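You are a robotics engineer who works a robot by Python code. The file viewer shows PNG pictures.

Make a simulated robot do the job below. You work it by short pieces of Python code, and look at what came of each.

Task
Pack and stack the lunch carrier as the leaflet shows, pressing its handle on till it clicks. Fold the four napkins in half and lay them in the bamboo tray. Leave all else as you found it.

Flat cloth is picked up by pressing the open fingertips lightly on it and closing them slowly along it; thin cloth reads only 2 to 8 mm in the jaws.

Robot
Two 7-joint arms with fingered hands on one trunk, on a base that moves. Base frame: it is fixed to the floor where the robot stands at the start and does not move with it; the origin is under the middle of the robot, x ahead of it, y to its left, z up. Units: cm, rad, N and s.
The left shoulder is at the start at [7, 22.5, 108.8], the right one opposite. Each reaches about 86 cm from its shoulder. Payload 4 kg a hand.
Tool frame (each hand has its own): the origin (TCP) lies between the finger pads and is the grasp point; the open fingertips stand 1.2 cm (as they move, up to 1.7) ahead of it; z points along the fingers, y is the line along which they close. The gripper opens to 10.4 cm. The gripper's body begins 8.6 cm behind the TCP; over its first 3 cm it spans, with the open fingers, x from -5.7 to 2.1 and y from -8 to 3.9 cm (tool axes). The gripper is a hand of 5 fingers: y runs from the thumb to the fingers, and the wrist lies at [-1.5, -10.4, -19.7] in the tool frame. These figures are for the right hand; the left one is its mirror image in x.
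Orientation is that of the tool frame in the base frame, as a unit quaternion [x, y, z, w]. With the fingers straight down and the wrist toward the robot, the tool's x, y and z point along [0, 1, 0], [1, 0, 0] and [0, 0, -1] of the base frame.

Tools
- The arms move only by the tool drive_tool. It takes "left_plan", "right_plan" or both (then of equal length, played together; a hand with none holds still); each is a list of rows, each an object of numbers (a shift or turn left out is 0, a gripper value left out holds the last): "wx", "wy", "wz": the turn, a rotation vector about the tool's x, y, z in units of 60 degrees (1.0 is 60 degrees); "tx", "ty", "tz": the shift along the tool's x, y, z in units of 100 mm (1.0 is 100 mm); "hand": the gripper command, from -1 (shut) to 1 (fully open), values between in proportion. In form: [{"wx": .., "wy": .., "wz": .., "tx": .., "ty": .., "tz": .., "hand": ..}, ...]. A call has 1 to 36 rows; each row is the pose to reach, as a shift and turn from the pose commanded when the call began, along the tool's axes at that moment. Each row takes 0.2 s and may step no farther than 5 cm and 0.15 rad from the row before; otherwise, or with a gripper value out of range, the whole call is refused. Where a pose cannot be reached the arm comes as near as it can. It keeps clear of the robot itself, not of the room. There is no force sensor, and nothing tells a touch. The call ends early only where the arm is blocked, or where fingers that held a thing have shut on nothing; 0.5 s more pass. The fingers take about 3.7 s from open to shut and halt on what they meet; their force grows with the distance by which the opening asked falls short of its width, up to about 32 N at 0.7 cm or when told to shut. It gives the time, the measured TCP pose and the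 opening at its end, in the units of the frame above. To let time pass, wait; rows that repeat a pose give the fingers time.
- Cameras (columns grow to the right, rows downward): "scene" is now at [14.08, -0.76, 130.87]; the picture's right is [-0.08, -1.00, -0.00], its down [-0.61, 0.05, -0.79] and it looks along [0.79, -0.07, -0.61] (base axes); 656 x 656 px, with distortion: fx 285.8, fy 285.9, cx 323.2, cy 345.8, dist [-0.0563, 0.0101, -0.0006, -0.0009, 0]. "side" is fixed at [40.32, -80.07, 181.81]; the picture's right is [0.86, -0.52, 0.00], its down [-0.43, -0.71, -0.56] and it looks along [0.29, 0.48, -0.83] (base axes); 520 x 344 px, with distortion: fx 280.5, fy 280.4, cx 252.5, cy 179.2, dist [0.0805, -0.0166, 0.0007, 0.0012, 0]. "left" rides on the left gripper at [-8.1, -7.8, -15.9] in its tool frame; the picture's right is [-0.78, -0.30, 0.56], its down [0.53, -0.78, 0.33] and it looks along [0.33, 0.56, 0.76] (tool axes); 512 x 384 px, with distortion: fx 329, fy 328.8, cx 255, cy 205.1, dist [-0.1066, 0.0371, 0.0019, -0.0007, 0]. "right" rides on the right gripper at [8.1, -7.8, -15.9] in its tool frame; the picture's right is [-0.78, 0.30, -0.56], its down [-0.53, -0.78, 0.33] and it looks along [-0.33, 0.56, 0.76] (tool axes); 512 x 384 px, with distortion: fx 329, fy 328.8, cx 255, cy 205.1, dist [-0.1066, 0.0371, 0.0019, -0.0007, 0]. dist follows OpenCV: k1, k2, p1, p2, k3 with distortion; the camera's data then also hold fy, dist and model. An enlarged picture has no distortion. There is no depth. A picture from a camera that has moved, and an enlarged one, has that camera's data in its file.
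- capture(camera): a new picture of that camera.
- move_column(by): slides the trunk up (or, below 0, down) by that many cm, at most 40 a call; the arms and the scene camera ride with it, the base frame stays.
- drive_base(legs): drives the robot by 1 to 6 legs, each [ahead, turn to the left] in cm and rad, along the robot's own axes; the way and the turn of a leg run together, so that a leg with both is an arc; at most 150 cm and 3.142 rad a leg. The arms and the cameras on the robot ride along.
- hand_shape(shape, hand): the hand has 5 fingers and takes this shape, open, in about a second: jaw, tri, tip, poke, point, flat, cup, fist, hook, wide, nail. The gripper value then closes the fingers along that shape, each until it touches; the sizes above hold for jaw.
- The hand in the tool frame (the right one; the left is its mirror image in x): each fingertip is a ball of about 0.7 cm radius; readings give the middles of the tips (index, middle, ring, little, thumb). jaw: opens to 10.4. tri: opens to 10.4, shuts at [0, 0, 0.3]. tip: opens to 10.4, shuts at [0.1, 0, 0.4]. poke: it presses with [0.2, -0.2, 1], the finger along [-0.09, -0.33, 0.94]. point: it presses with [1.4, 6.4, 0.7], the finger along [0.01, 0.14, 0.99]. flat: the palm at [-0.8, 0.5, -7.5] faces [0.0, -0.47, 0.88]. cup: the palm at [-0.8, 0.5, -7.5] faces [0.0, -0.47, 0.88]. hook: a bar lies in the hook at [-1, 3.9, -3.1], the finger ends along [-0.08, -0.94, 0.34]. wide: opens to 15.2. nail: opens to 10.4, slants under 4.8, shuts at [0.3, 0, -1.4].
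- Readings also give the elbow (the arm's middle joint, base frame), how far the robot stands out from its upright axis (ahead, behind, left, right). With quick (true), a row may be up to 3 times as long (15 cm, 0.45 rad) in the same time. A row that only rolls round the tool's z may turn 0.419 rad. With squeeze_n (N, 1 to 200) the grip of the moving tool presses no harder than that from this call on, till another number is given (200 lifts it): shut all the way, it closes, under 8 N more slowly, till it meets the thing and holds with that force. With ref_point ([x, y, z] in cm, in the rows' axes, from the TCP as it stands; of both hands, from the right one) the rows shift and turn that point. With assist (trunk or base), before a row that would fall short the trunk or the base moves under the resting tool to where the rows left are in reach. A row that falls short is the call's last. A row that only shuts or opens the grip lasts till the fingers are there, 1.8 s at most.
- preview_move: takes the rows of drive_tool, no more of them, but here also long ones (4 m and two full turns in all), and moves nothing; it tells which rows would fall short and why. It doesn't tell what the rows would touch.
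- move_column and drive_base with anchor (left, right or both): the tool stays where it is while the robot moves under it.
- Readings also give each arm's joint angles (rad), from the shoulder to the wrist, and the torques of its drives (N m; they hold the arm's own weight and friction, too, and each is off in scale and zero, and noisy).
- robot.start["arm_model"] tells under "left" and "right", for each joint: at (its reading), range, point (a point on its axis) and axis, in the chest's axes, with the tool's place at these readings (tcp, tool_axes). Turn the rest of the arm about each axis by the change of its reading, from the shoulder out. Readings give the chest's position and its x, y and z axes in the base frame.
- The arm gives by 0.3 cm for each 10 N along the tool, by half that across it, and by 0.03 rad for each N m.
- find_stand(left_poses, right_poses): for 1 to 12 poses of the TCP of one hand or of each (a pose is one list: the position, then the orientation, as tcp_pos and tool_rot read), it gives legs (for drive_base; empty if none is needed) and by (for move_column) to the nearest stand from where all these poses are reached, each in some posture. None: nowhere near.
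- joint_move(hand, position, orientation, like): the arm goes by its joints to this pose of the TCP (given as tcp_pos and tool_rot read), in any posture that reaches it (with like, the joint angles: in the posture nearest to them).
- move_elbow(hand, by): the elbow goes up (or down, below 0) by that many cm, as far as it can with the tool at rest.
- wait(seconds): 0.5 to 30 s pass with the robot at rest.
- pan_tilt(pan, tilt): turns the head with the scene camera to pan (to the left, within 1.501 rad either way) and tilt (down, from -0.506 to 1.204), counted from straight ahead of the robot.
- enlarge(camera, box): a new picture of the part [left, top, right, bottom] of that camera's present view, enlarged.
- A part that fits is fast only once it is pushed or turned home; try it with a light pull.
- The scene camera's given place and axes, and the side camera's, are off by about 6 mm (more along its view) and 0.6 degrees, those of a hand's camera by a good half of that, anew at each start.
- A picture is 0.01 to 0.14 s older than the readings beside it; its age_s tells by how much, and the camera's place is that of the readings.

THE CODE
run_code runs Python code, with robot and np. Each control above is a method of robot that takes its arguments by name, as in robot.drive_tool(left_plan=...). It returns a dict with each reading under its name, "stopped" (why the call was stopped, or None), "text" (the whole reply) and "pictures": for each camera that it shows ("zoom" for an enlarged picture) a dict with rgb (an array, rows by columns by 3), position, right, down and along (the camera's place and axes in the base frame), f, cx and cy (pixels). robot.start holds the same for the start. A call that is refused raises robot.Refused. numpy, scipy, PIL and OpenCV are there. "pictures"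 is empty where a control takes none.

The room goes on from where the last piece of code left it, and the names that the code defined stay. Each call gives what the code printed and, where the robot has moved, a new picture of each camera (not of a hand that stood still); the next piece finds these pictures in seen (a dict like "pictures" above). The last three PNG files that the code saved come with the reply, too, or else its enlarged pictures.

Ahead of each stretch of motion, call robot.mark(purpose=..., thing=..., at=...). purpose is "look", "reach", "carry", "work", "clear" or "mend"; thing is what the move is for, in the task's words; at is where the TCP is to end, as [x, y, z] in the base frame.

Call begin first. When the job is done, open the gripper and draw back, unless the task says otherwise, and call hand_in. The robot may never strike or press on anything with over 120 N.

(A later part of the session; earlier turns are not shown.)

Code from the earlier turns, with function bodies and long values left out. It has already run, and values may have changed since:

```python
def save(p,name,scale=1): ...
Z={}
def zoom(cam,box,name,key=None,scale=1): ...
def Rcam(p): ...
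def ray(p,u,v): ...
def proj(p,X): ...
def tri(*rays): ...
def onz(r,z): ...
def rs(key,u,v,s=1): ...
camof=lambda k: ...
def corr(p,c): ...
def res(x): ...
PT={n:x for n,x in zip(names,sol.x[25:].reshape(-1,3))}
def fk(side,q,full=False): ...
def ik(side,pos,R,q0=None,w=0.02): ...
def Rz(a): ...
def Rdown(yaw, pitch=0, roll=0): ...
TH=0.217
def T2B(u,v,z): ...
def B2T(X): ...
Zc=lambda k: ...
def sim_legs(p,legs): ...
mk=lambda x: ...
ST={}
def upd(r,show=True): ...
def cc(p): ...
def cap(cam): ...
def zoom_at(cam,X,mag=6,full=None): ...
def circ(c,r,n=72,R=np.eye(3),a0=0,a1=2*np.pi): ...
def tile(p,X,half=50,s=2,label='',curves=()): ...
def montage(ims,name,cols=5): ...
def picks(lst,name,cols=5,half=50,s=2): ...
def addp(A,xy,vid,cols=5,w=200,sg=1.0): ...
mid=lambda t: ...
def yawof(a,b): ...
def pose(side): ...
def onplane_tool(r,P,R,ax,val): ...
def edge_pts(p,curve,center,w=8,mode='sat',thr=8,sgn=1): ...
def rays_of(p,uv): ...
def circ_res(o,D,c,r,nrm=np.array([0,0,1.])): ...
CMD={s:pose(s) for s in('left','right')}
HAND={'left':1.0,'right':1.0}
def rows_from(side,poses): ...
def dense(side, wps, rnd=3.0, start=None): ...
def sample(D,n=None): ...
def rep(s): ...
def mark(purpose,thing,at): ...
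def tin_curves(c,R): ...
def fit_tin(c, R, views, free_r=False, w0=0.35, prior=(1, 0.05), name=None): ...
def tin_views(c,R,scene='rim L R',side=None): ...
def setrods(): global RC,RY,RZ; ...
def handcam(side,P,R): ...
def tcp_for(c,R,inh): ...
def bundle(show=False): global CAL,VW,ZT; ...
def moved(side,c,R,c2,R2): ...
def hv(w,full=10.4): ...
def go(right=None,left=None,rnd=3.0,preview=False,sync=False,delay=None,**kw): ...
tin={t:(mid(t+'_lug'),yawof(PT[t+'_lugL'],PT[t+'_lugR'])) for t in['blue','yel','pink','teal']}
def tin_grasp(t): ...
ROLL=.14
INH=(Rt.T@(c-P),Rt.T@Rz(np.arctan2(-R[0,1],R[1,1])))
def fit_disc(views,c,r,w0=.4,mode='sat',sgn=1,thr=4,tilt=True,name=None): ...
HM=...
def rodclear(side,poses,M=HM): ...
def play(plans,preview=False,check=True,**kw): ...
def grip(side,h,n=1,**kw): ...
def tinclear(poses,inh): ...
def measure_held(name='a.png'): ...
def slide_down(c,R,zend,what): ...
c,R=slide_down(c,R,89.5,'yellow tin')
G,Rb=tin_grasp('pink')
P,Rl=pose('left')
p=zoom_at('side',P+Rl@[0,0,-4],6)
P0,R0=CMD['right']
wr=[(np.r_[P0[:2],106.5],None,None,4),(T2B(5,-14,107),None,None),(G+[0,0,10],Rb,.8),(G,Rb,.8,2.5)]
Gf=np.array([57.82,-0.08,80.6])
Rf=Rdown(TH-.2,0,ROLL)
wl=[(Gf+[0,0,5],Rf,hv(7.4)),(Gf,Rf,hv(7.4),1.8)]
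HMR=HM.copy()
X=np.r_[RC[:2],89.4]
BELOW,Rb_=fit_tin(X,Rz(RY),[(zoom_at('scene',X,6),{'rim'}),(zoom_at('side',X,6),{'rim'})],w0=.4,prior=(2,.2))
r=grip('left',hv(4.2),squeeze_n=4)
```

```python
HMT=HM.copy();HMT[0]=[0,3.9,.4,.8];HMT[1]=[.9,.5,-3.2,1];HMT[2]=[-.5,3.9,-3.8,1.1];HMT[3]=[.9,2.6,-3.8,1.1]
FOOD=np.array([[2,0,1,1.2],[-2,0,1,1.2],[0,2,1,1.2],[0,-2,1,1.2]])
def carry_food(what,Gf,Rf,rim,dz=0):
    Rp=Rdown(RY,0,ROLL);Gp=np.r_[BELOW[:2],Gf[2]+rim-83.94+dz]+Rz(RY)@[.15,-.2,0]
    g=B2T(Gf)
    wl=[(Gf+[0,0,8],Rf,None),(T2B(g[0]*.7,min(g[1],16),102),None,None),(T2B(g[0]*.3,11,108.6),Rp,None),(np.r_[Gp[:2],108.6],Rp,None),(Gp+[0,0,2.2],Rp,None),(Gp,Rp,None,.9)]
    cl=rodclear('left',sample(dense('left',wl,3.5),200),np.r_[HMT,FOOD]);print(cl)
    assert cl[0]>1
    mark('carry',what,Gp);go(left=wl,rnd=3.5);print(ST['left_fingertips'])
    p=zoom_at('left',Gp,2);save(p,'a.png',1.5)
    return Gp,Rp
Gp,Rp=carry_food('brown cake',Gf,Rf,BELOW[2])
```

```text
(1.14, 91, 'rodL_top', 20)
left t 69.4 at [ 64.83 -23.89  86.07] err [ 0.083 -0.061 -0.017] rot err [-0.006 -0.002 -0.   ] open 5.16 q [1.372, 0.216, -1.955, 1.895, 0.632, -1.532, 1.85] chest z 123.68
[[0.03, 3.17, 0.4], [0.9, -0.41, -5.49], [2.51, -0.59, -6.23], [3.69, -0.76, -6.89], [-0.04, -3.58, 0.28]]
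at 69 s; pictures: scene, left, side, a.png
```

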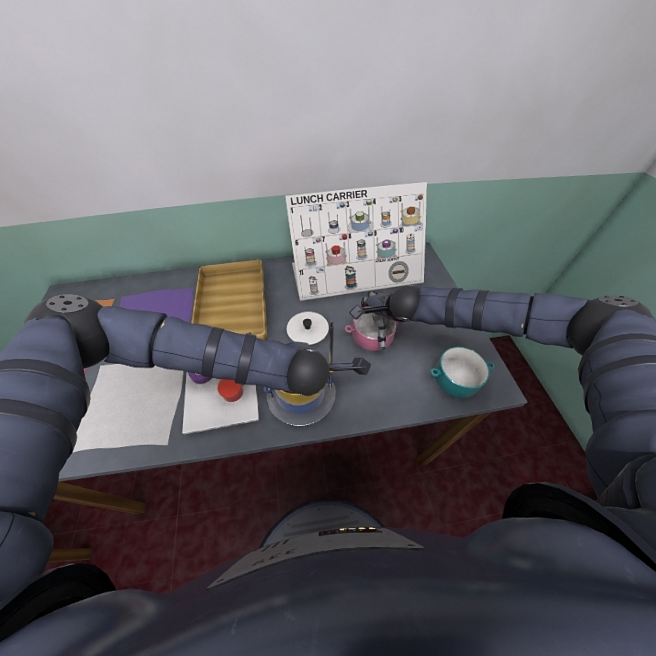

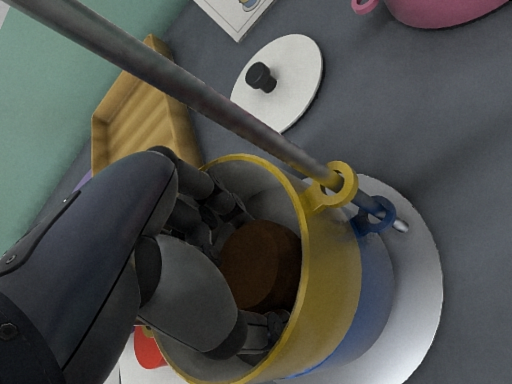

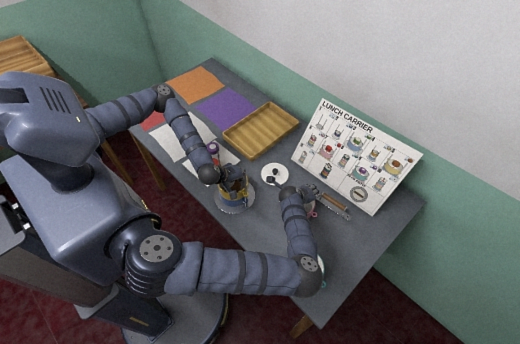

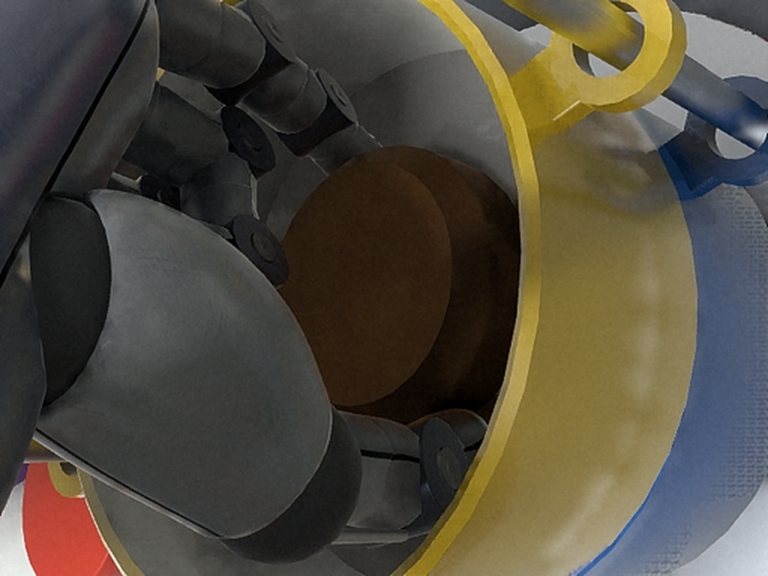

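```python
mark('clear','brown cake',T2B(2.2,19,98))
grip('left',hv(6.6));print(ST['left_fingertips'],ST['left_elbow'],B2T(ST['left_elbow']))
p=zoom_at('left',Gp,2);p['rgb']=(255*(p['rgb']/255.)**.6).astype(np.uint8);save(p,'a.png',1.5)
```

```text
left t 70.7 at [ 64.83 -23.85  86.09] err [ 0.083 -0.021  0.003] rot err [-0.006 -0.002 -0.   ] open 6.86 q [1.372, 0.218, -1.955, 1.897, 0.632, -1.532, 1.85] chest z 123.67
[[0.04, 3.96, 0.36], [0.86, -0.46, -4.78], [2.46, -0.81, -5.78], [3.6, -0.91, -6.24], [-0.03, -4.18, 0.31]] [52.7, 1.8, 116.5] [ -6.045  27.389 116.5  ]
at 71 s; pictures: scene, left, side, a.png
```

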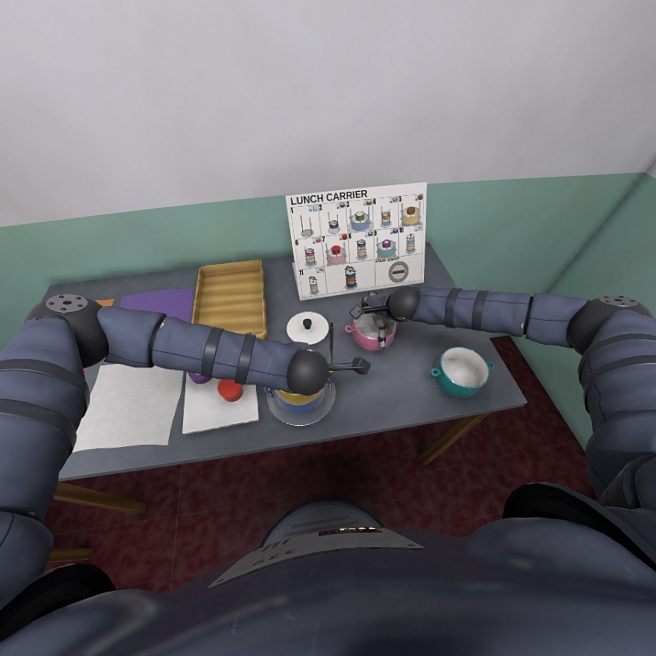

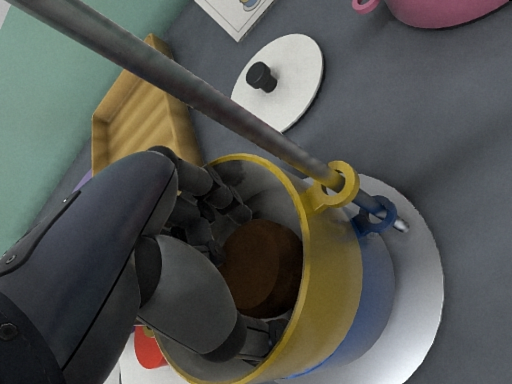

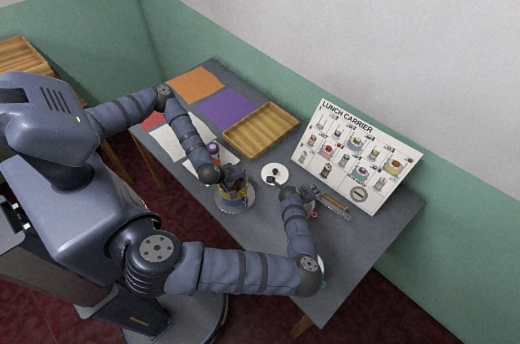

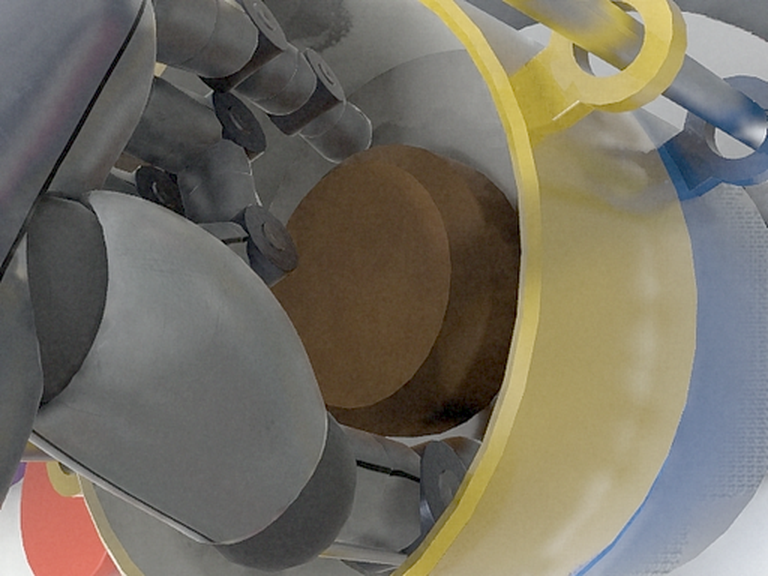

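```python
P0,R0=CMD['left']
Gf=np.r_[PT['red'][:2],81.3];Rf=Rdown(TH-.7,0,ROLL)
wl=[(P0+[0,0,5],None,None,2.5),(np.r_[P0[:2],107.3],None,None),(T2B(2,13,107.3),Rdown(TH-.3,0,ROLL),hv(7.4)),(Gf+[0,0,17],Rf,hv(7.4)),(Gf+[0,0,4],Rf,hv(7.4)),(Gf,Rf,hv(7.4),1.8)]
print(rodclear('left',sample(dense('left',wl,3.5),200),HMT))
mark('reach','red cup',Gf)
r=go(left=wl,rnd=3.5)
X=np.r_[RC[:2],89.4]
BELOW,Rb_=fit_tin(X,Rz(RY),[(zoom_at('scene',X,6),{'rim'}),(zoom_at('side',X,6),{'rim'})],w0=.4,prior=(2,.2))
mark('reach','pink tin',CMD['right'][0])
r=grip('right',0.35,squeeze_n=14)
def held_tin(t):
    global INH
    c=np.r_[tin[t][0][:2],83.68];R=Rz(tin[t][1])
    c,R=fit_tin(c,R,tin_views(c,R,scene='rim'))
    P,Rt=pose('right');INH=(Rt.T@(c-P),Rt.T@Rz(np.arctan2(-R[0,1],R[1,1])));print(INH[0],ST['right_fingertips'])
held_tin('pink')
save(zoom_at('scene',X,5),'a.png')
```

```text
(2.76, 0, 'rodL_top', 7)
left t 75.0 at [63.24 -6.61 81.25] err [ 0.056 -0.006 -0.05 ] rot err [ 0.001 -0.002  0.002] open 7.59 q [1.155, 0.941, -1.831, 1.969, 0.445, -0.693, 0.829] chest z 123.64
tin c [ 64.564 -23.662  89.436] tilt [0.003 0.001] yaw 0.2202 r [0.62 1.02] n [('rim', 0, 120), ('rim', 0, 111)] med 0.32
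right t 76.3 at [ 84.38 -41.89  82.03] err [0.194 0.129 0.28 ] rot err [ 0.006 -0.005 -0.002] open 12.26 q [1.175, 0.771, -1.682, 1.562, 0.62, -0.822, 1.194] chest z 123.64
tin c [ 84.285 -42.536  83.697] tilt [-0.003  0.001] yaw 0.2563 r [0.62 1.02] n [('rim', 0, 58), ('h', 1, 26), ('o', 1, 16), ('rim', 0, 55)] med 0.4
[-0.595 -0.241 -1.671] [[0.71, 6.7, -0.07], [-1.1, 6.29, 0.17], [-2.83, 6.04, -0.13], [-4.25, 5.6, -1.77], [0.15, -7.37, -0.65]]
at 76 s; pictures: scene, right, left, side, a.png
```

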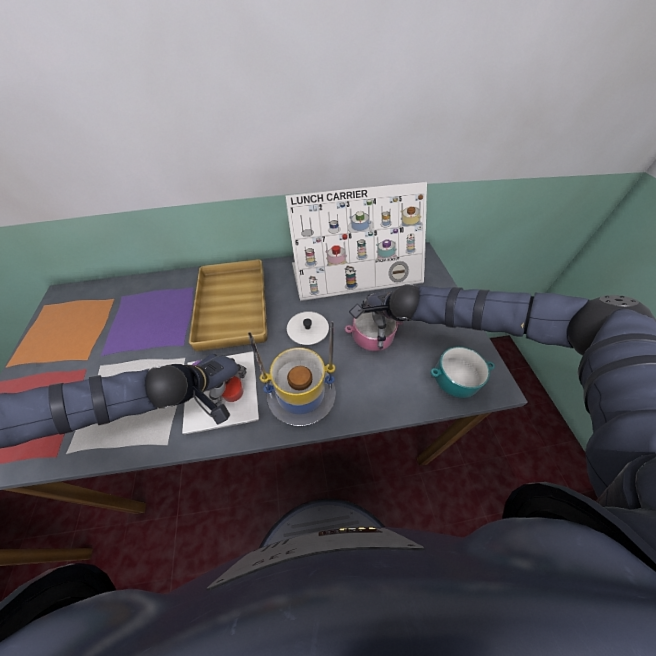

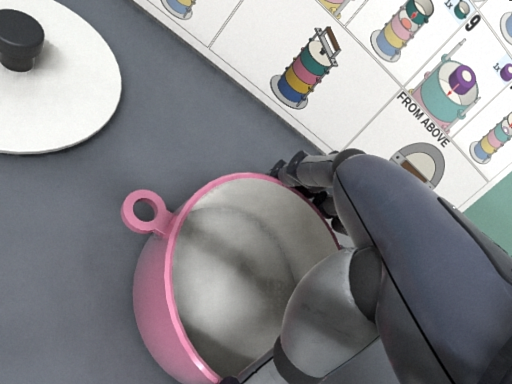

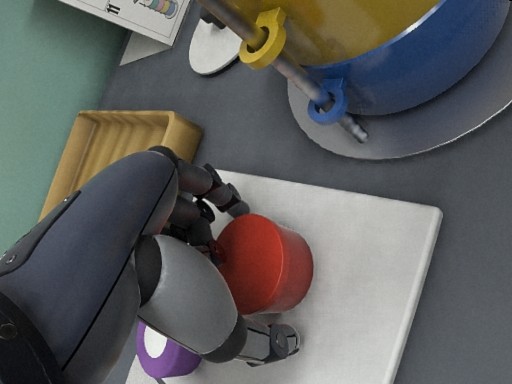

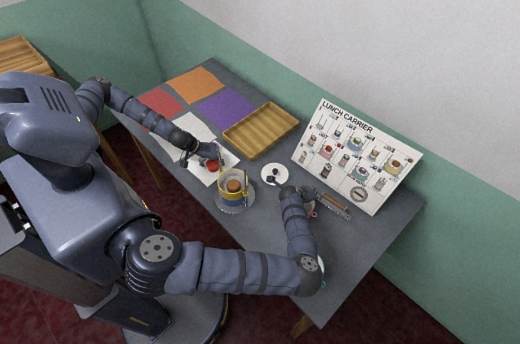

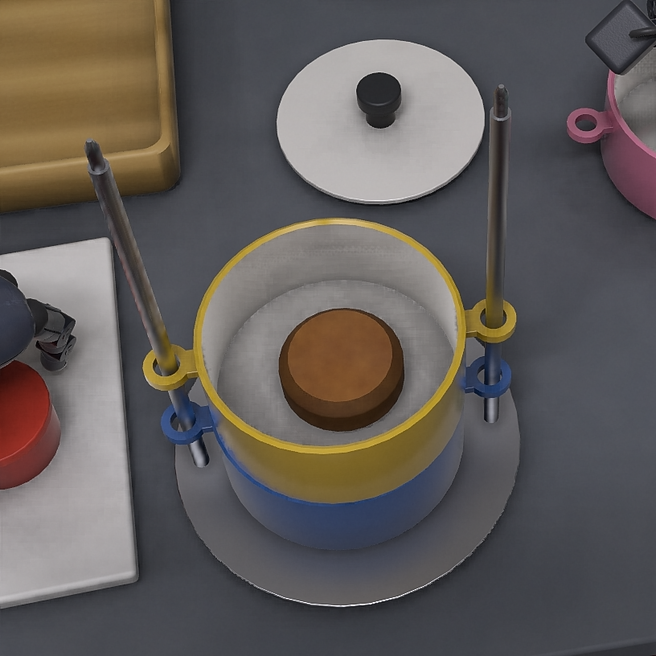

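```python
def carry_tin(what):
    global INH
    INH=(np.array([INH[0][0],np.clip(INH[0][1],-.12,.05),INH[0][2]]),INH[1])
    Pg,Rg=tcp_for([RC[0],RC[1],RZ+2.6],Rz(RY),INH)
    P0=CMD['right'][0];d=Pg[:2]-P0[:2];d/=np.linalg.norm(d)
    wr=[(P0+[0,0,7],None,None),(np.r_[Pg[:2]-d*19,110.6],Rg,None),(np.r_[Pg[:2],110.6],Rg,None),(Pg,Rg,None,2.5)]
    cl=tinclear(sample(dense('right',wr,3),200),INH);print(cl);assert cl>.7
    mark('carry',what,Pg);go(right=wr,rnd=3)
    c,R=measure_held();print(RC,RY)
    picks([('scene',n) for n in['rodL_top','rodR_top']]+[('right','rodL_sh')],'b.png',cols=5,half=100,s=1)
    return c,R
c,R=carry_tin('pink tin')
```

```text
0.93
right t 80.0 at [ 64.73 -23.04 105.33] err [ 0.038  0.036 -0.035] rot err [0.    0.    0.002] open 11.5 q [1.614, 0.335, -1.562, 2.101, 0.974, -1.682, 1.73] chest z 123.54
pred [ 64.732 -23.657 106.997]
tin c [ 64.607 -23.64  106.677] tilt [0.017 0.062] yaw 0.213 r [0.62 1.02] n [('rim', 0, 48), ('h', 1, 7), ('o', 1, 1), ('rim', 0, 56), ('h', 1, 4), ('h', -1, 25), ('o', -1, 18)] med 0.38
[ 64.692 -23.693 104.433] 0.22016325870809092
at 80 s; pictures: scene, right, side, a.png, b.png
```

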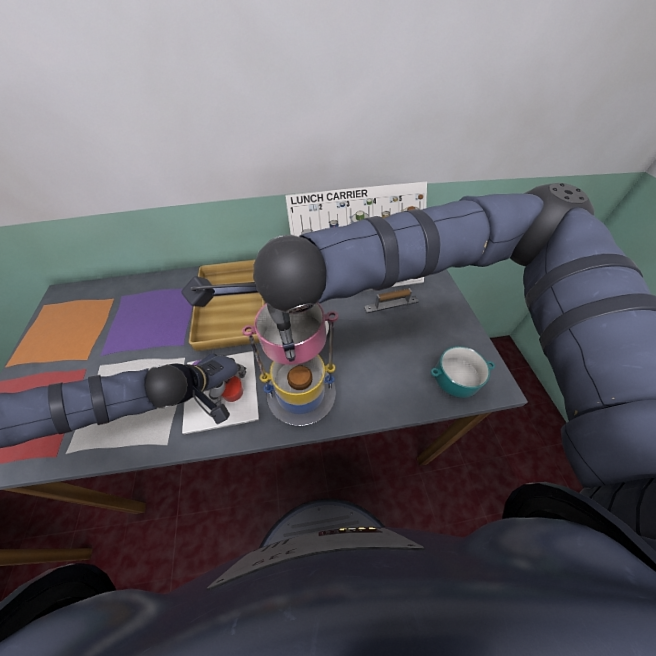

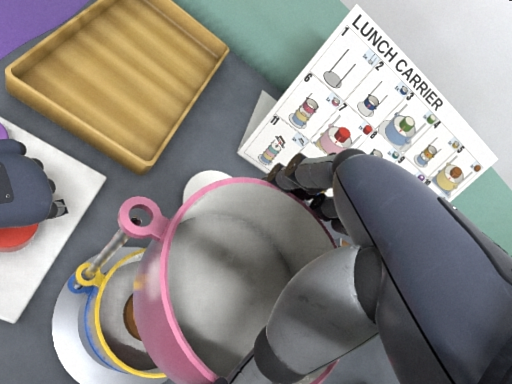

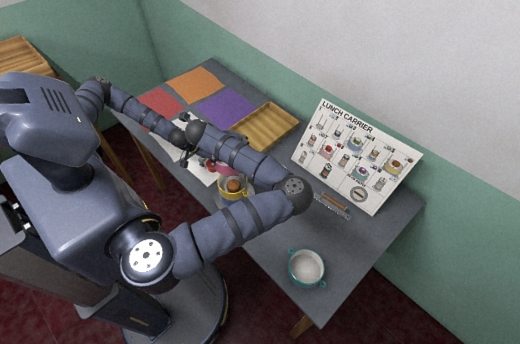

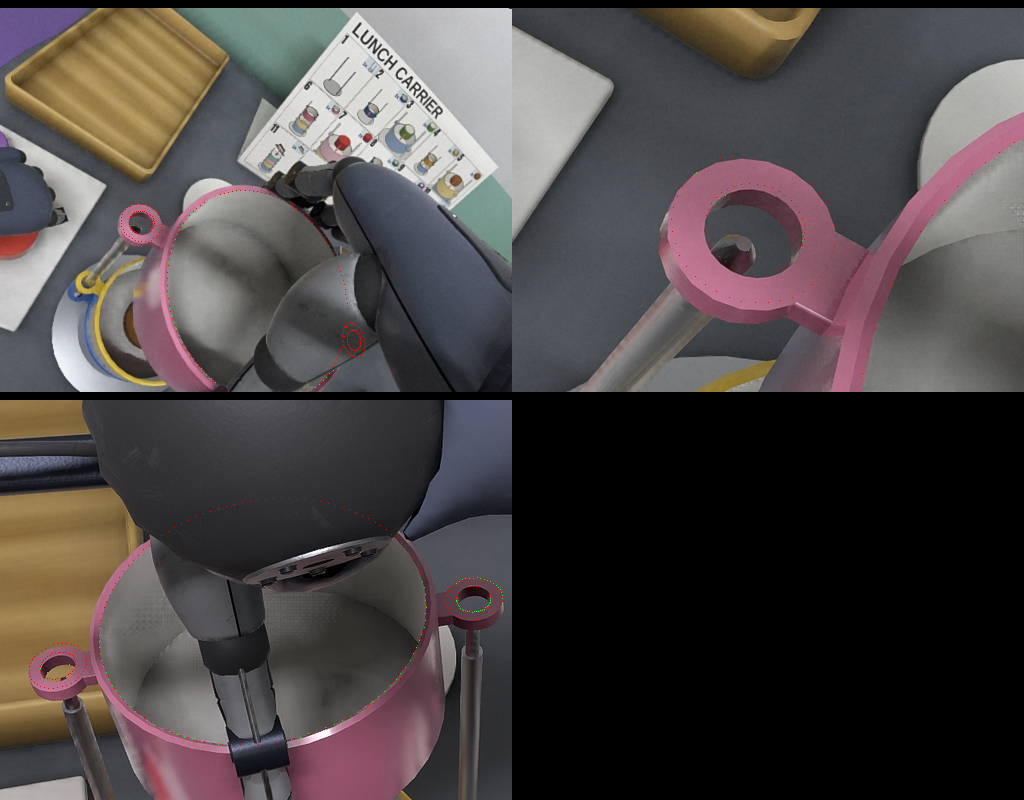

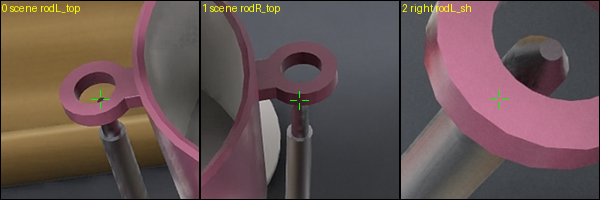

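```python
V=tin_views(c,R)
for i in range(2): c,R=fit_tin(c,R,V,name='a.png',prior=(1,.2),w0=.3)
print(ST['right_fingertips']);P,Rt=pose('right');print(Rt.T@(c-P))
```

```text
tin c [ 64.603 -23.646 106.657] tilt [0.023 0.062] yaw 0.2192 r [0.62 1.02] n [('rim', 0, 60), ('h', 1, 26), ('o', 1, 17), ('rim', 0, 74), ('h', 1, 10), ('h', -1, 25), ('o', -1, 18)] med 0.47
tin c [ 64.602 -23.646 106.658] tilt [0.023 0.062] yaw 0.2189 r [0.62 1.02] n [('rim', 0, 60), ('h', 1, 26), ('o', 1, 17), ('rim', 0, 74), ('h', 1, 10), ('h', -1, 25), ('o', -1, 18)] med 0.45
[[0.69, 6.31, -0.04], [-1.15, 6.21, 0.12], [-2.67, 5.92, 0.13], [-4.25, 5.6, -1.77], [0.08, -7.1, -0.38]]
[-0.558 -0.246 -1.332]
at 80 s; pictures: a.png
```

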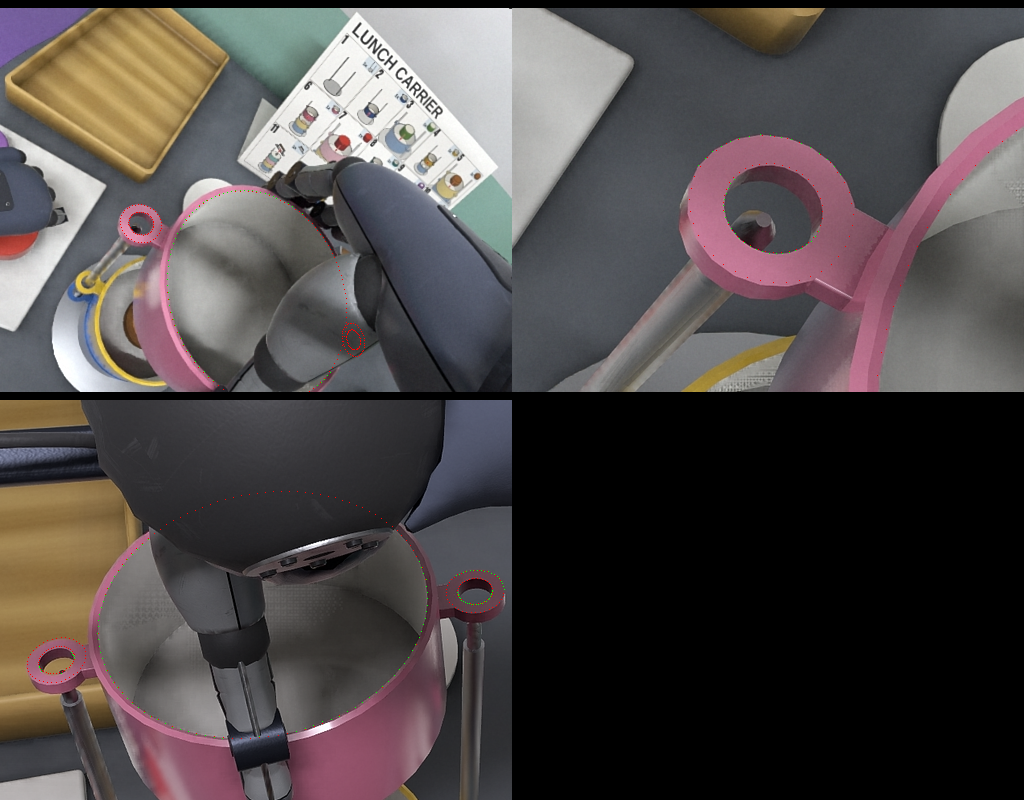

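```python
c,R=slide_down(c,R,BELOW[2]+5.2,'pink tin');print(ST['right_fingertips'])
```

```text
right t 82.6 at [ 64.71 -22.99  93.35] err [-0.023  0.035 -0.034] rot err [ 0.001  0.003 -0.001] open 11.58 q [1.401, 0.353, -1.782, 2.082, 0.614, -1.527, 1.857] chest z 123.48
tin c [ 64.586 -23.646  94.703] tilt [ 0.009 -0.   ] yaw 0.2174 r [0.62 1.02] n [('rim', 0, 57), ('h', 1, 26), ('o', 1, 10), ('rim', 0, 45)] med 0.35
[[0.69, 6.31, -0.04], [-1.15, 6.21, 0.12], [-2.67, 5.92, 0.13], [-4.25, 5.6, -1.77], [0.13, -7.03, -0.45]]
at 83 s; pictures: scene, right, side, a.png
```

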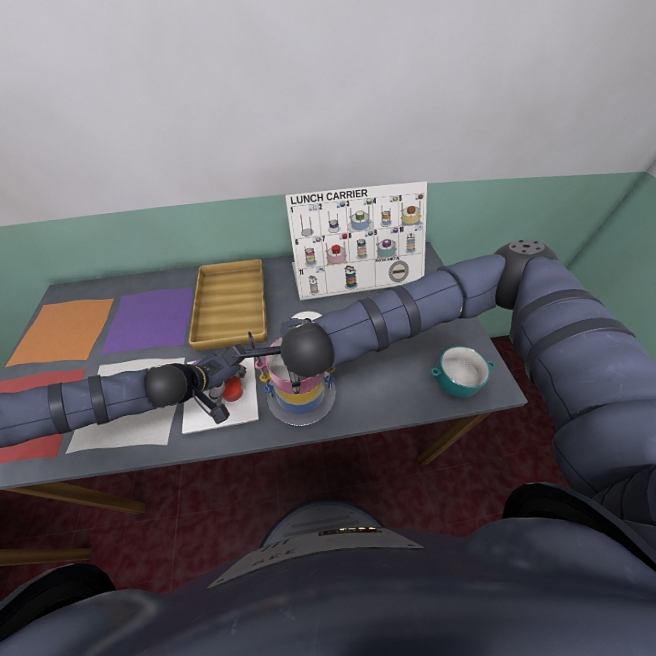

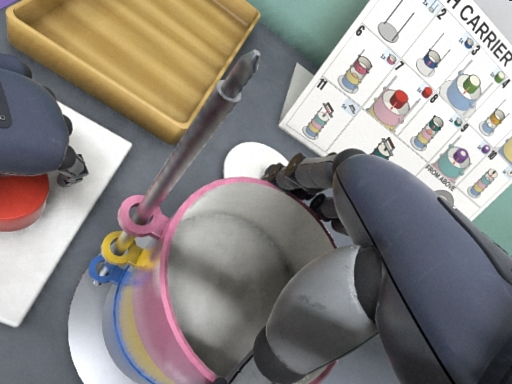

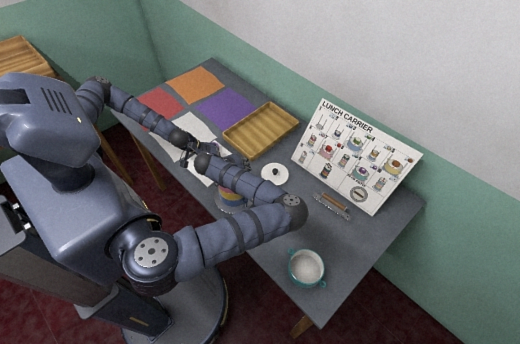

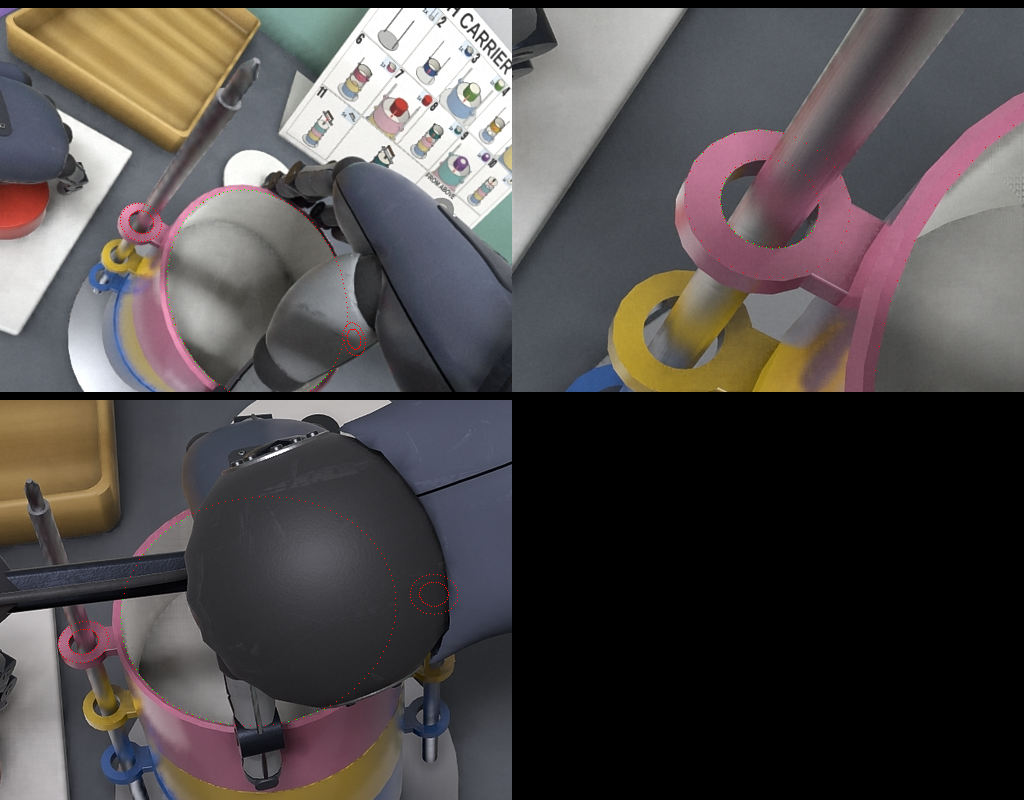

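```python
G,Rb=tin_grasp('teal');G[2]=81.6
mark('clear','pink tin',CMD['right'][0]+[0,0,13])
grip('right',.82)
P0,R0=CMD['right']
wr=[(np.r_[P0[:2],106.5],None,None,4),(T2B(0,-15,106.5),None,None),(G+[0,0,10],Rb,.82),(G,Rb,.82,2.5)]
print(rodclear('right',sample(dense('right',wr,4),150),HMR))
mark('reach','teal tin',G)
r=go(right=wr,rnd=4)
X=np.r_[RC[:2],94.65]
BELOW,Rb_=fit_tin(X,Rz(RY),[(zoom_at('scene',X,6),{'rim'}),(zoom_at('side',X,6),{'rim'})],w0=.4,prior=(2,.2))
mark('reach','red cup',Gf)
r=grip('left',hv(4.0),squeeze_n=5);print(ST['left_fingertips'])
save(zoom_at('left',Gf,2),'a.png')
```

```text
right t 84.0 at [ 64.72 -22.99  93.36] err [-0.013  0.035 -0.024] rot err [ 0.002  0.    -0.001] open 13.91 q [1.401, 0.353, -1.782, 2.082, 0.614, -1.527, 1.857] chest z 123.48
(1.41, 8, 'rodR_top', 10)
right t 88.4 at [ 71.03 -63.68  81.74] err [-0.021  0.036  0.14 ] rot err [ 0.    -0.    -0.001] open 13.88 q [1.105, 1.449, -1.838, 1.977, 0.365, -0.569, 1.316] chest z 123.5
tin c [ 64.632 -23.677  94.594] tilt [ 0.003 -0.001] yaw 0.2202 r [0.62 1.02] n [('rim', 0, 120), ('rim', 0, 115)] med 0.54
left t 89.5 at [63.21 -6.62 81.26] err [ 0.026 -0.016 -0.04 ] rot err [-0.001 -0.003  0.002] open 5.13 q [1.159, 0.941, -1.831, 1.972, 0.449, -0.696, 0.829] chest z 123.49
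[[-0.03, 3.27, 0.37], [0.88, -0.44, -5.05], [2.47, -0.67, -5.85], [3.61, -0.75, -6.48], [0.01, -3.36, 0.22]]
at 90 s; pictures: scene, right, left, side, a.png
```

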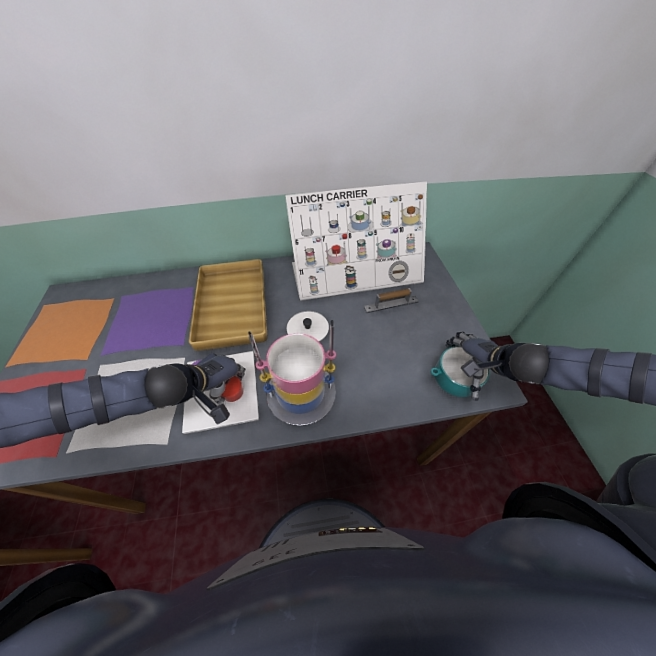

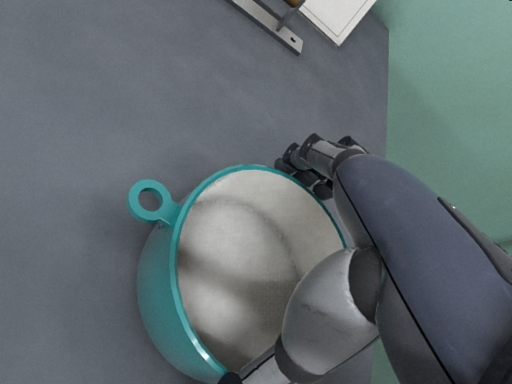

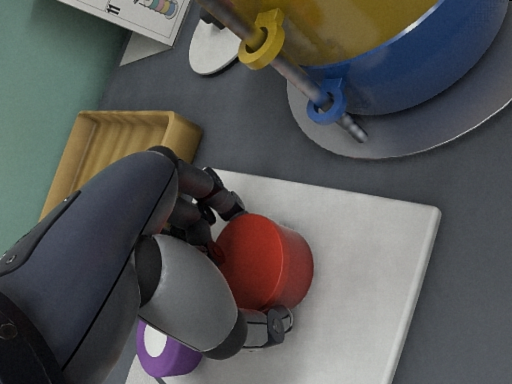

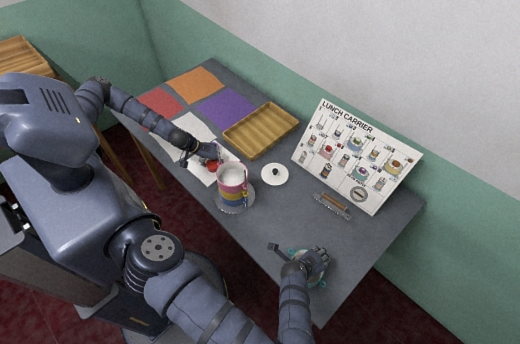

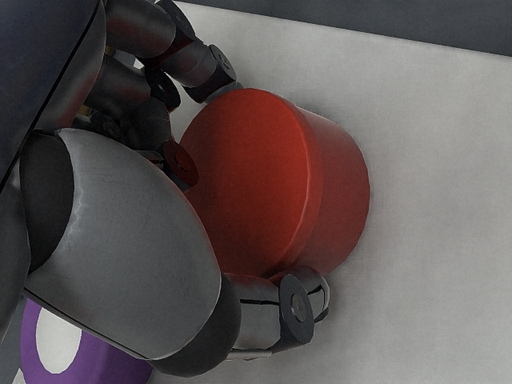

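```python
def carry_food(what,Gf,Rf,rim,dz=0):
    Rp=Rdown(RY,0,ROLL);Gp=np.r_[BELOW[:2],Gf[2]+rim-83.94+dz]+Rz(RY)@[.1,-.2,0]
    g=B2T(Gf)
    wl=[(Gf+[0,0,8],Rf,None),(T2B(g[0]*.7,min(g[1],16),103),None,None),(T2B(g[0]*.3,11.5,109.3),Rp,None),(np.r_[Gp[:2],109.3],Rp,None),(Gp+[0,0,2.2],Rp,None),(Gp,Rp,None,.9)]
    cl=rodclear('left',sample(dense('left',wl,3.5),200),np.r_[HMT,FOOD+[0,0,.4,0]]);print(cl)
    assert cl[0]>1
    mark('carry',what,Gp);go(left=wl,rnd=3.5);print(ST['left_fingertips'])
    p=zoom_at('left',Gp,2);p['rgb']=(255*(p['rgb']/255.)**.6).astype(np.uint8);save(p,'a.png',1.5)
    return Gp,Rp
Gp,Rp=carry_food('red cup',Gf,Rf,94.63)
```

```text
(1.61, 110, 'rodL_top', 20)
left t 94.0 at [ 64.82 -23.91  91.99] err [ 0.047 -0.059 -0.   ] rot err [-0.003 -0.002 -0.   ] open 5.05 q [1.506, 0.232, -1.89, 1.988, 0.773, -1.588, 1.836] chest z 123.34
[[-0.03, 3.27, 0.37], [0.87, -0.32, -5.69], [2.5, -0.57, -6.32], [3.71, -0.59, -6.9], [0.01, -3.36, 0.22]]
at 94 s; pictures: scene, left, side, a.png
```

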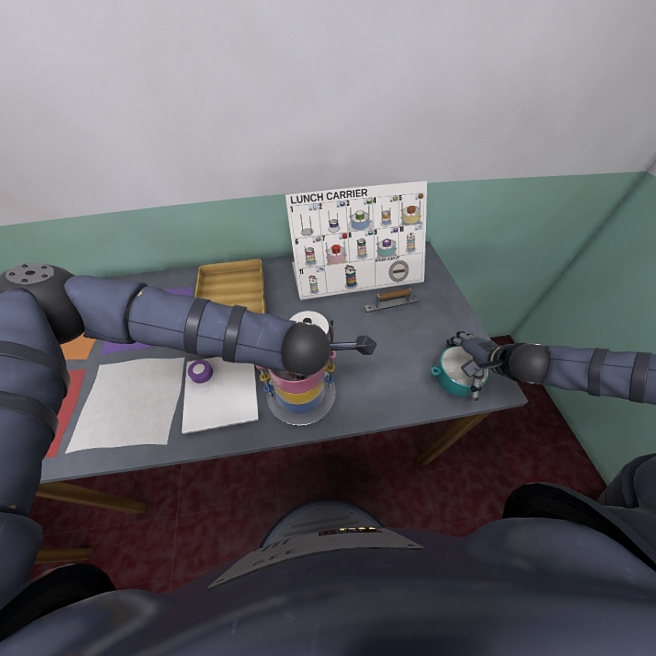

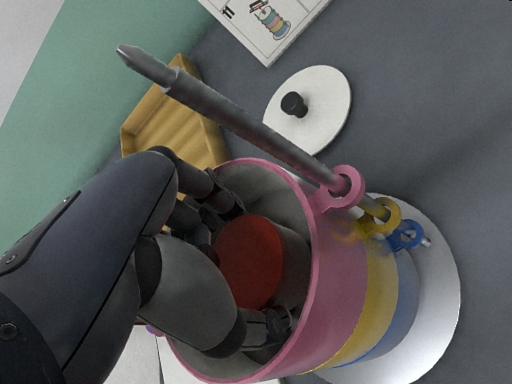

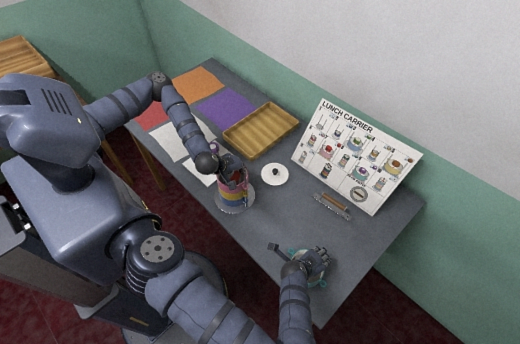

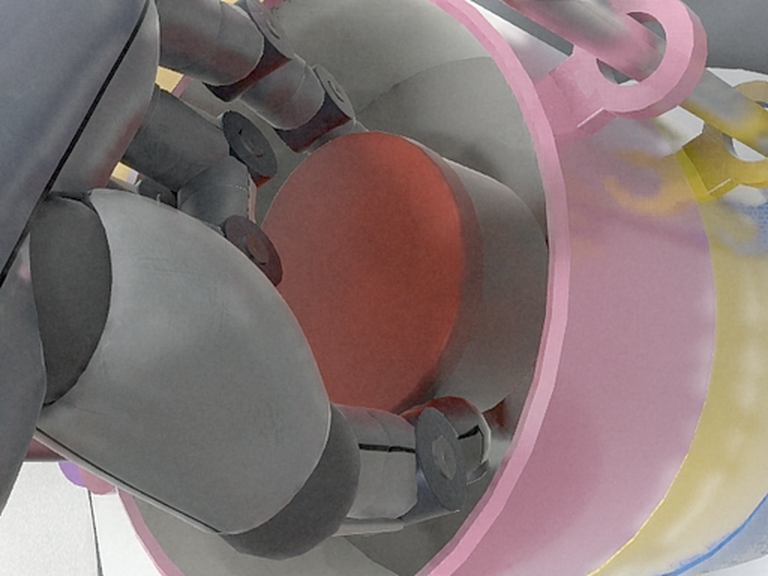

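```python
mark('clear','red cup',CMD['left'][0]+[0,0,15])
grip('left',hv(6.6));print(ST['left_fingertips'])
P,_=pose('left');assert np.linalg.norm(P-CMD['left'][0])<.25
P0,R0=CMD['left']
Gf=np.r_[PT['purple'][:2],80.7];Rf=Rdown(TH-.3,0,ROLL)
wl=[(P0+[0,0,5],None,None,2.5),(np.r_[P0[:2],107.3],None,None),(T2B(4,14,107.3),Rf,hv(7.4)),(Gf+[0,0,12],Rf,hv(7.4)),(Gf+[0,0,4],Rf,hv(7.4)),(Gf,Rf,hv(7.4),1.8)]
print(rodclear('left',sample(dense('left',wl,3.5),200),HMT))
mark('reach','purple cake',Gf)
r=go(left=wl,rnd=3.5)
X=np.r_[RC[:2],94.65]
BELOW,Rb_=fit_tin(X,Rz(RY),[(zoom_at('scene',X,6),{'rim'}),(zoom_at('side',X,6),{'rim'})],w0=.4,prior=(2,.2))
mark('reach','teal tin',CMD['right'][0])
r=grip('right',0.35,squeeze_n=14)
held_tin('teal')
save(zoom_at('scene',X,5),'a.png')
```

```text
left t 95.5 at [ 64.84 -23.9   92.05] err [ 0.067 -0.049  0.06 ] rot err [-0.003 -0.002 -0.   ] open 6.72 q [1.506, 0.232, -1.89, 1.99, 0.775, -1.588, 1.836] chest z 123.34
[[-0.02, 4.0, 0.5], [0.91, -0.38, -4.7], [2.51, -0.7, -5.72], [3.71, -0.74, -6.42], [0.05, -4.13, 0.33]]
(2.3, 76, 'rodL_top', 12)
left t 99.6 at [67.91  2.6  80.68] err [ 0.079 -0.036 -0.02 ] rot err [-0.004  0.     0.001] open 7.4 q [1.21, 0.944, -1.845, 1.775, 0.475, -0.744, 1.082] chest z 123.65
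tin c [ 64.623 -23.71   94.651] tilt [0.006 0.001] yaw 0.2202 r [0.62 1.02] n [('rim', 0, 120), ('rim', 0, 115)] med 0.56
right t 100.7 at [ 71.25 -63.62  81.82] err [0.199 0.096 0.22 ] rot err [ 0.001 -0.006 -0.001] open 12.45 q [1.155, 1.443, -1.897, 1.974, 0.346, -0.565, 1.34] chest z 123.65
tin c [ 71.341 -64.192  83.652] tilt [-0.019 -0.   ] yaw 0.1848 r [0.62 1.02] n [('rim', 0, 69), ('h', 1, 26), ('o', 1, 16), ('rim', 0, 75)] med 0.56
[-0.58  -0.001 -1.831] [[0.56, 6.93, -0.3], [-1.15, 6.59, 0.0], [-2.74, 6.41, -0.22], [-4.23, 5.72, -1.9], [0.12, -7.14, -0.59]]
at 101 s; pictures: scene, right, left, side, a.png
```

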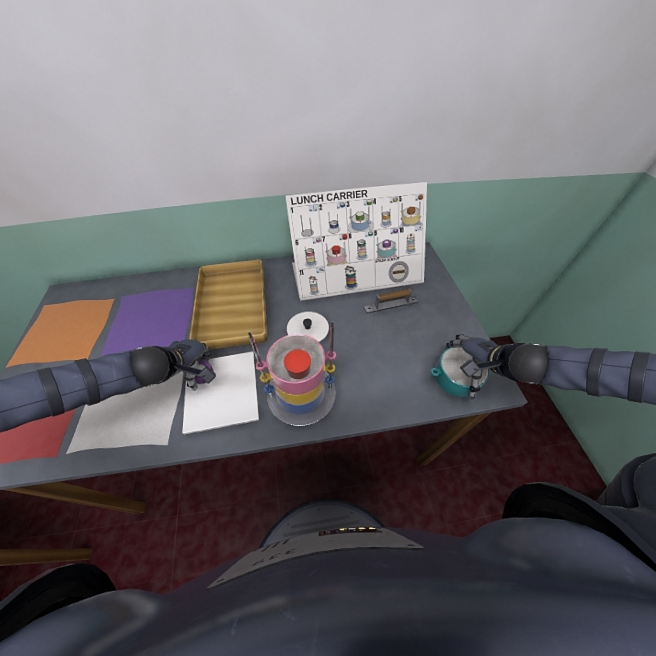

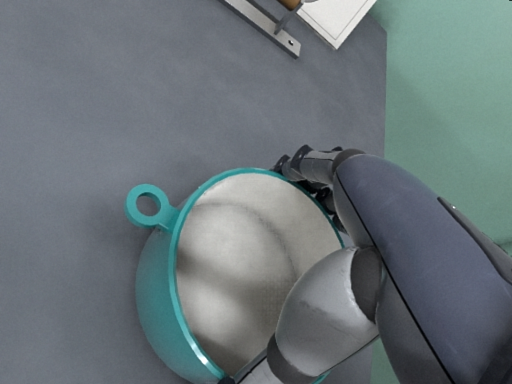

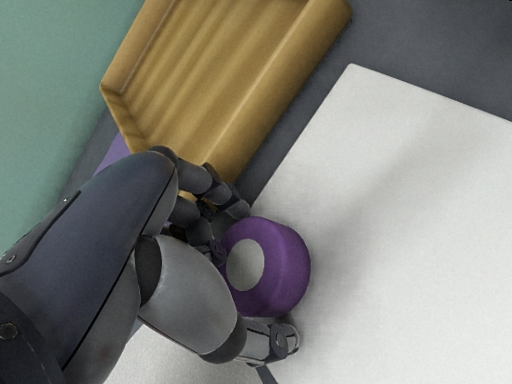

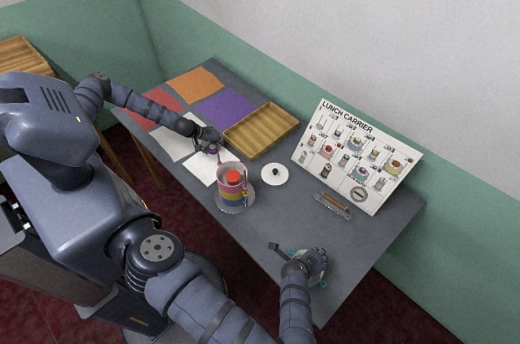

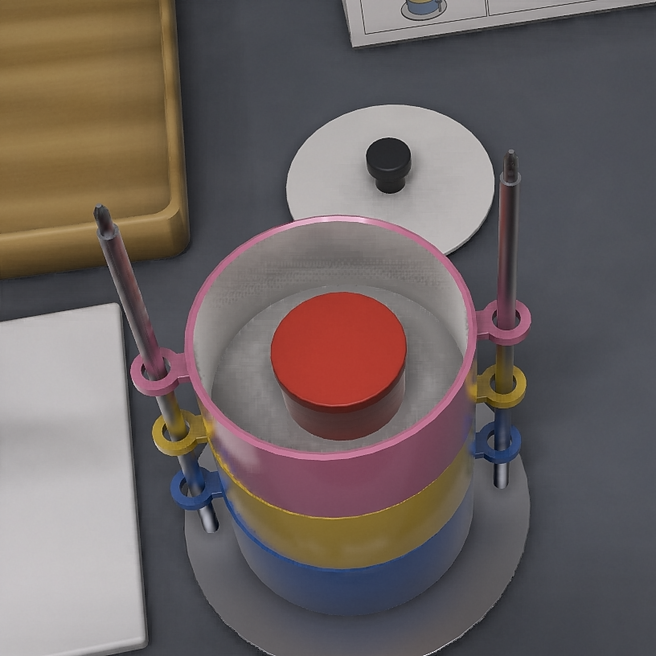

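```python
def measure_held(name='a.png'):
    P,Rt=pose('right');c=P+Rt@INH[0];R=Rt@INH[1];print('pred',c)
    V=tin_views(c,R)
    for i in range(2): c,R=fit_tin(c,R,V,name=name,prior=(1,.2))
    return c,R
c,R=carry_tin('teal tin')
```

```text
0.92
STOPPED: stopped in row 5 (right hand): the held thing left the tool; the commanded pose is now the measured one
t: 102.3
left_tcp_pos: [67.93, 2.55, 80.7]
left_tool_rot: [0.734, 0.676, 0.051, -0.047]
left_opening: 7.4
left_shape: tip
left_fingertips: [[0.01, 4.38, 0.41], [0.91, -0.38, -4.7], [2.48, -0.7, -5.43], [3.65, -0.84, -6.15], [-0.05, -4.37, 0.23]]
left_joint angles: [1.21, 0.944, -1.845, 1.775, 0.476, -0.744, 1.082]
left_joint torques: [15.7, 5.82, 7.28, 2.46, -0.92, 0.34, 0.23]
left_elbow: [36.2, 19.0, 115.8]
right_tcp_pos: [70.3, -59.13, 93.2]
right_tool_rot: [0.638, 0.77, 0.001, 0.001]
right_op
right t 102.3 at [ 70.3  -59.13  93.2 ] err [  5.719 -36.006 -12.001] rot err [-0.     0.003 -0.027] open 9.64 q [1.318, 1.541, -1.719, 2.255, 0.71, -0.867, 1.08] chest z 123.65
Traceback (most recent call last):
  File "code52", line 6, in <module>
    c,R=carry_tin('teal tin')
        ~~~~~~~~~^^^^^^^^^^^^
  File "code46", line 8, in carry_tin
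    mark('carry',what,Pg);go(right=wr,rnd=3)
                          ~~^^^^^^^^^^^^^^^^
  File "code29", line 6, in go
    return play(pl,preview,**kw)
  File "code37", line 22, in play
    raise RuntimeError('call ended short')
RuntimeError: call ended short
at 102 s; pictures: scene, right, side
```

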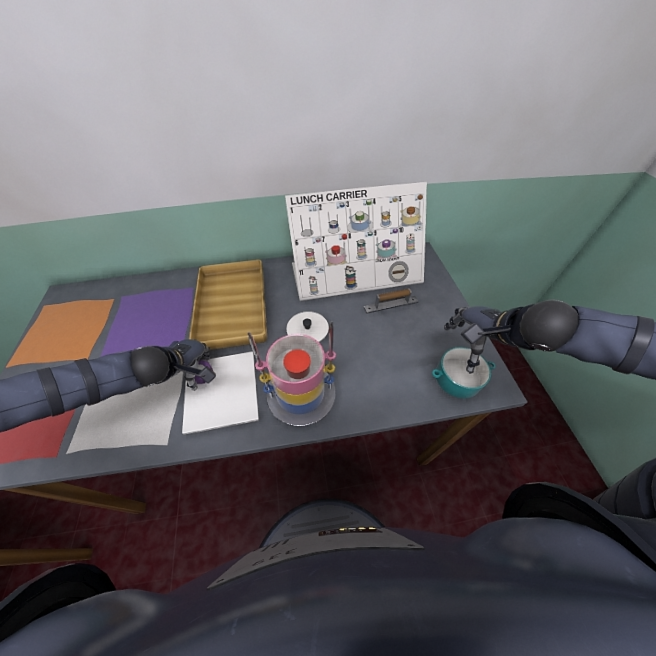

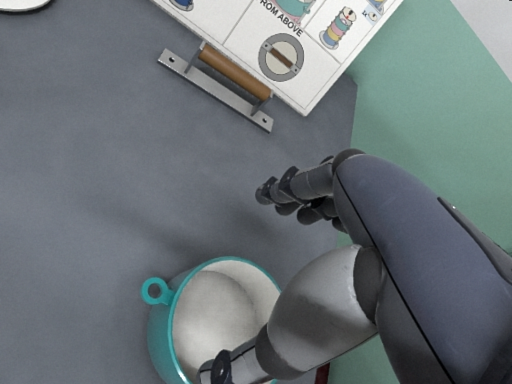

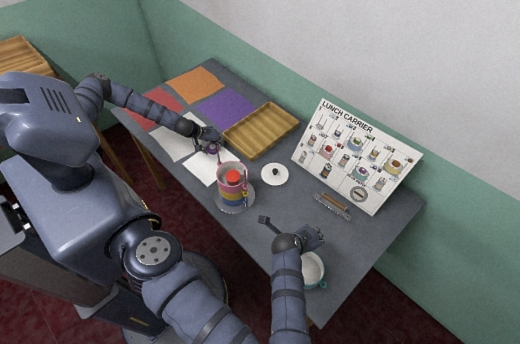

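```python
c=np.r_[tin['teal'][0][:2],83.68];R=Rz(tin['teal'][1])
V=[(cap('right'),{'rim','L'}),(zoom_at('scene',c,6),{'rim','L','R'}),(zoom_at('side',c,6),{'rim','R'})]
c,R=fit_tin(c,R,[(p,{'rim'}) for p,_ in V],w0=1.2,prior=(2,.02))
for i in range(2): c,R=fit_tin(c,R,V,w0=.4,prior=(1,.1),name='a.png')
```

```text
tin c [ 71.048 -64.528  83.569] tilt [-0.008  0.003] yaw 0.1797 r [0.62 1.02] n [('rim', 0, 65), ('rim', 0, 111), ('rim', 0, 58)] med 0.39
tin c [ 71.04  -64.525  83.57 ] tilt [-0.009 -0.001] yaw 0.2083 r [0.603 1.038] n [('rim', 0, 66), ('h', 1, 26), ('o', 1, 12), ('rim', 0, 111), ('h', 1, 26), ('o', 1, 11), ('h', -1, 24), ('o', -1, 25), ('rim', 0, 58), ('h', -1, 26), ('o', -1, 17)] med 0.49
tin c [ 71.04  -64.525  83.57 ] tilt [-0.008 -0.001] yaw 0.2082 r [0.603 1.038] n [('rim', 0, 66), ('h', 1, 26), ('o', 1, 12), ('rim', 0, 111), ('h', 1, 26), ('o', 1, 11), ('h', -1, 24), ('o', -1, 25), ('rim', 0, 58), ('h', -1, 26), ('o', -1, 17)] med 0.49
at 102 s; pictures: a.png
```

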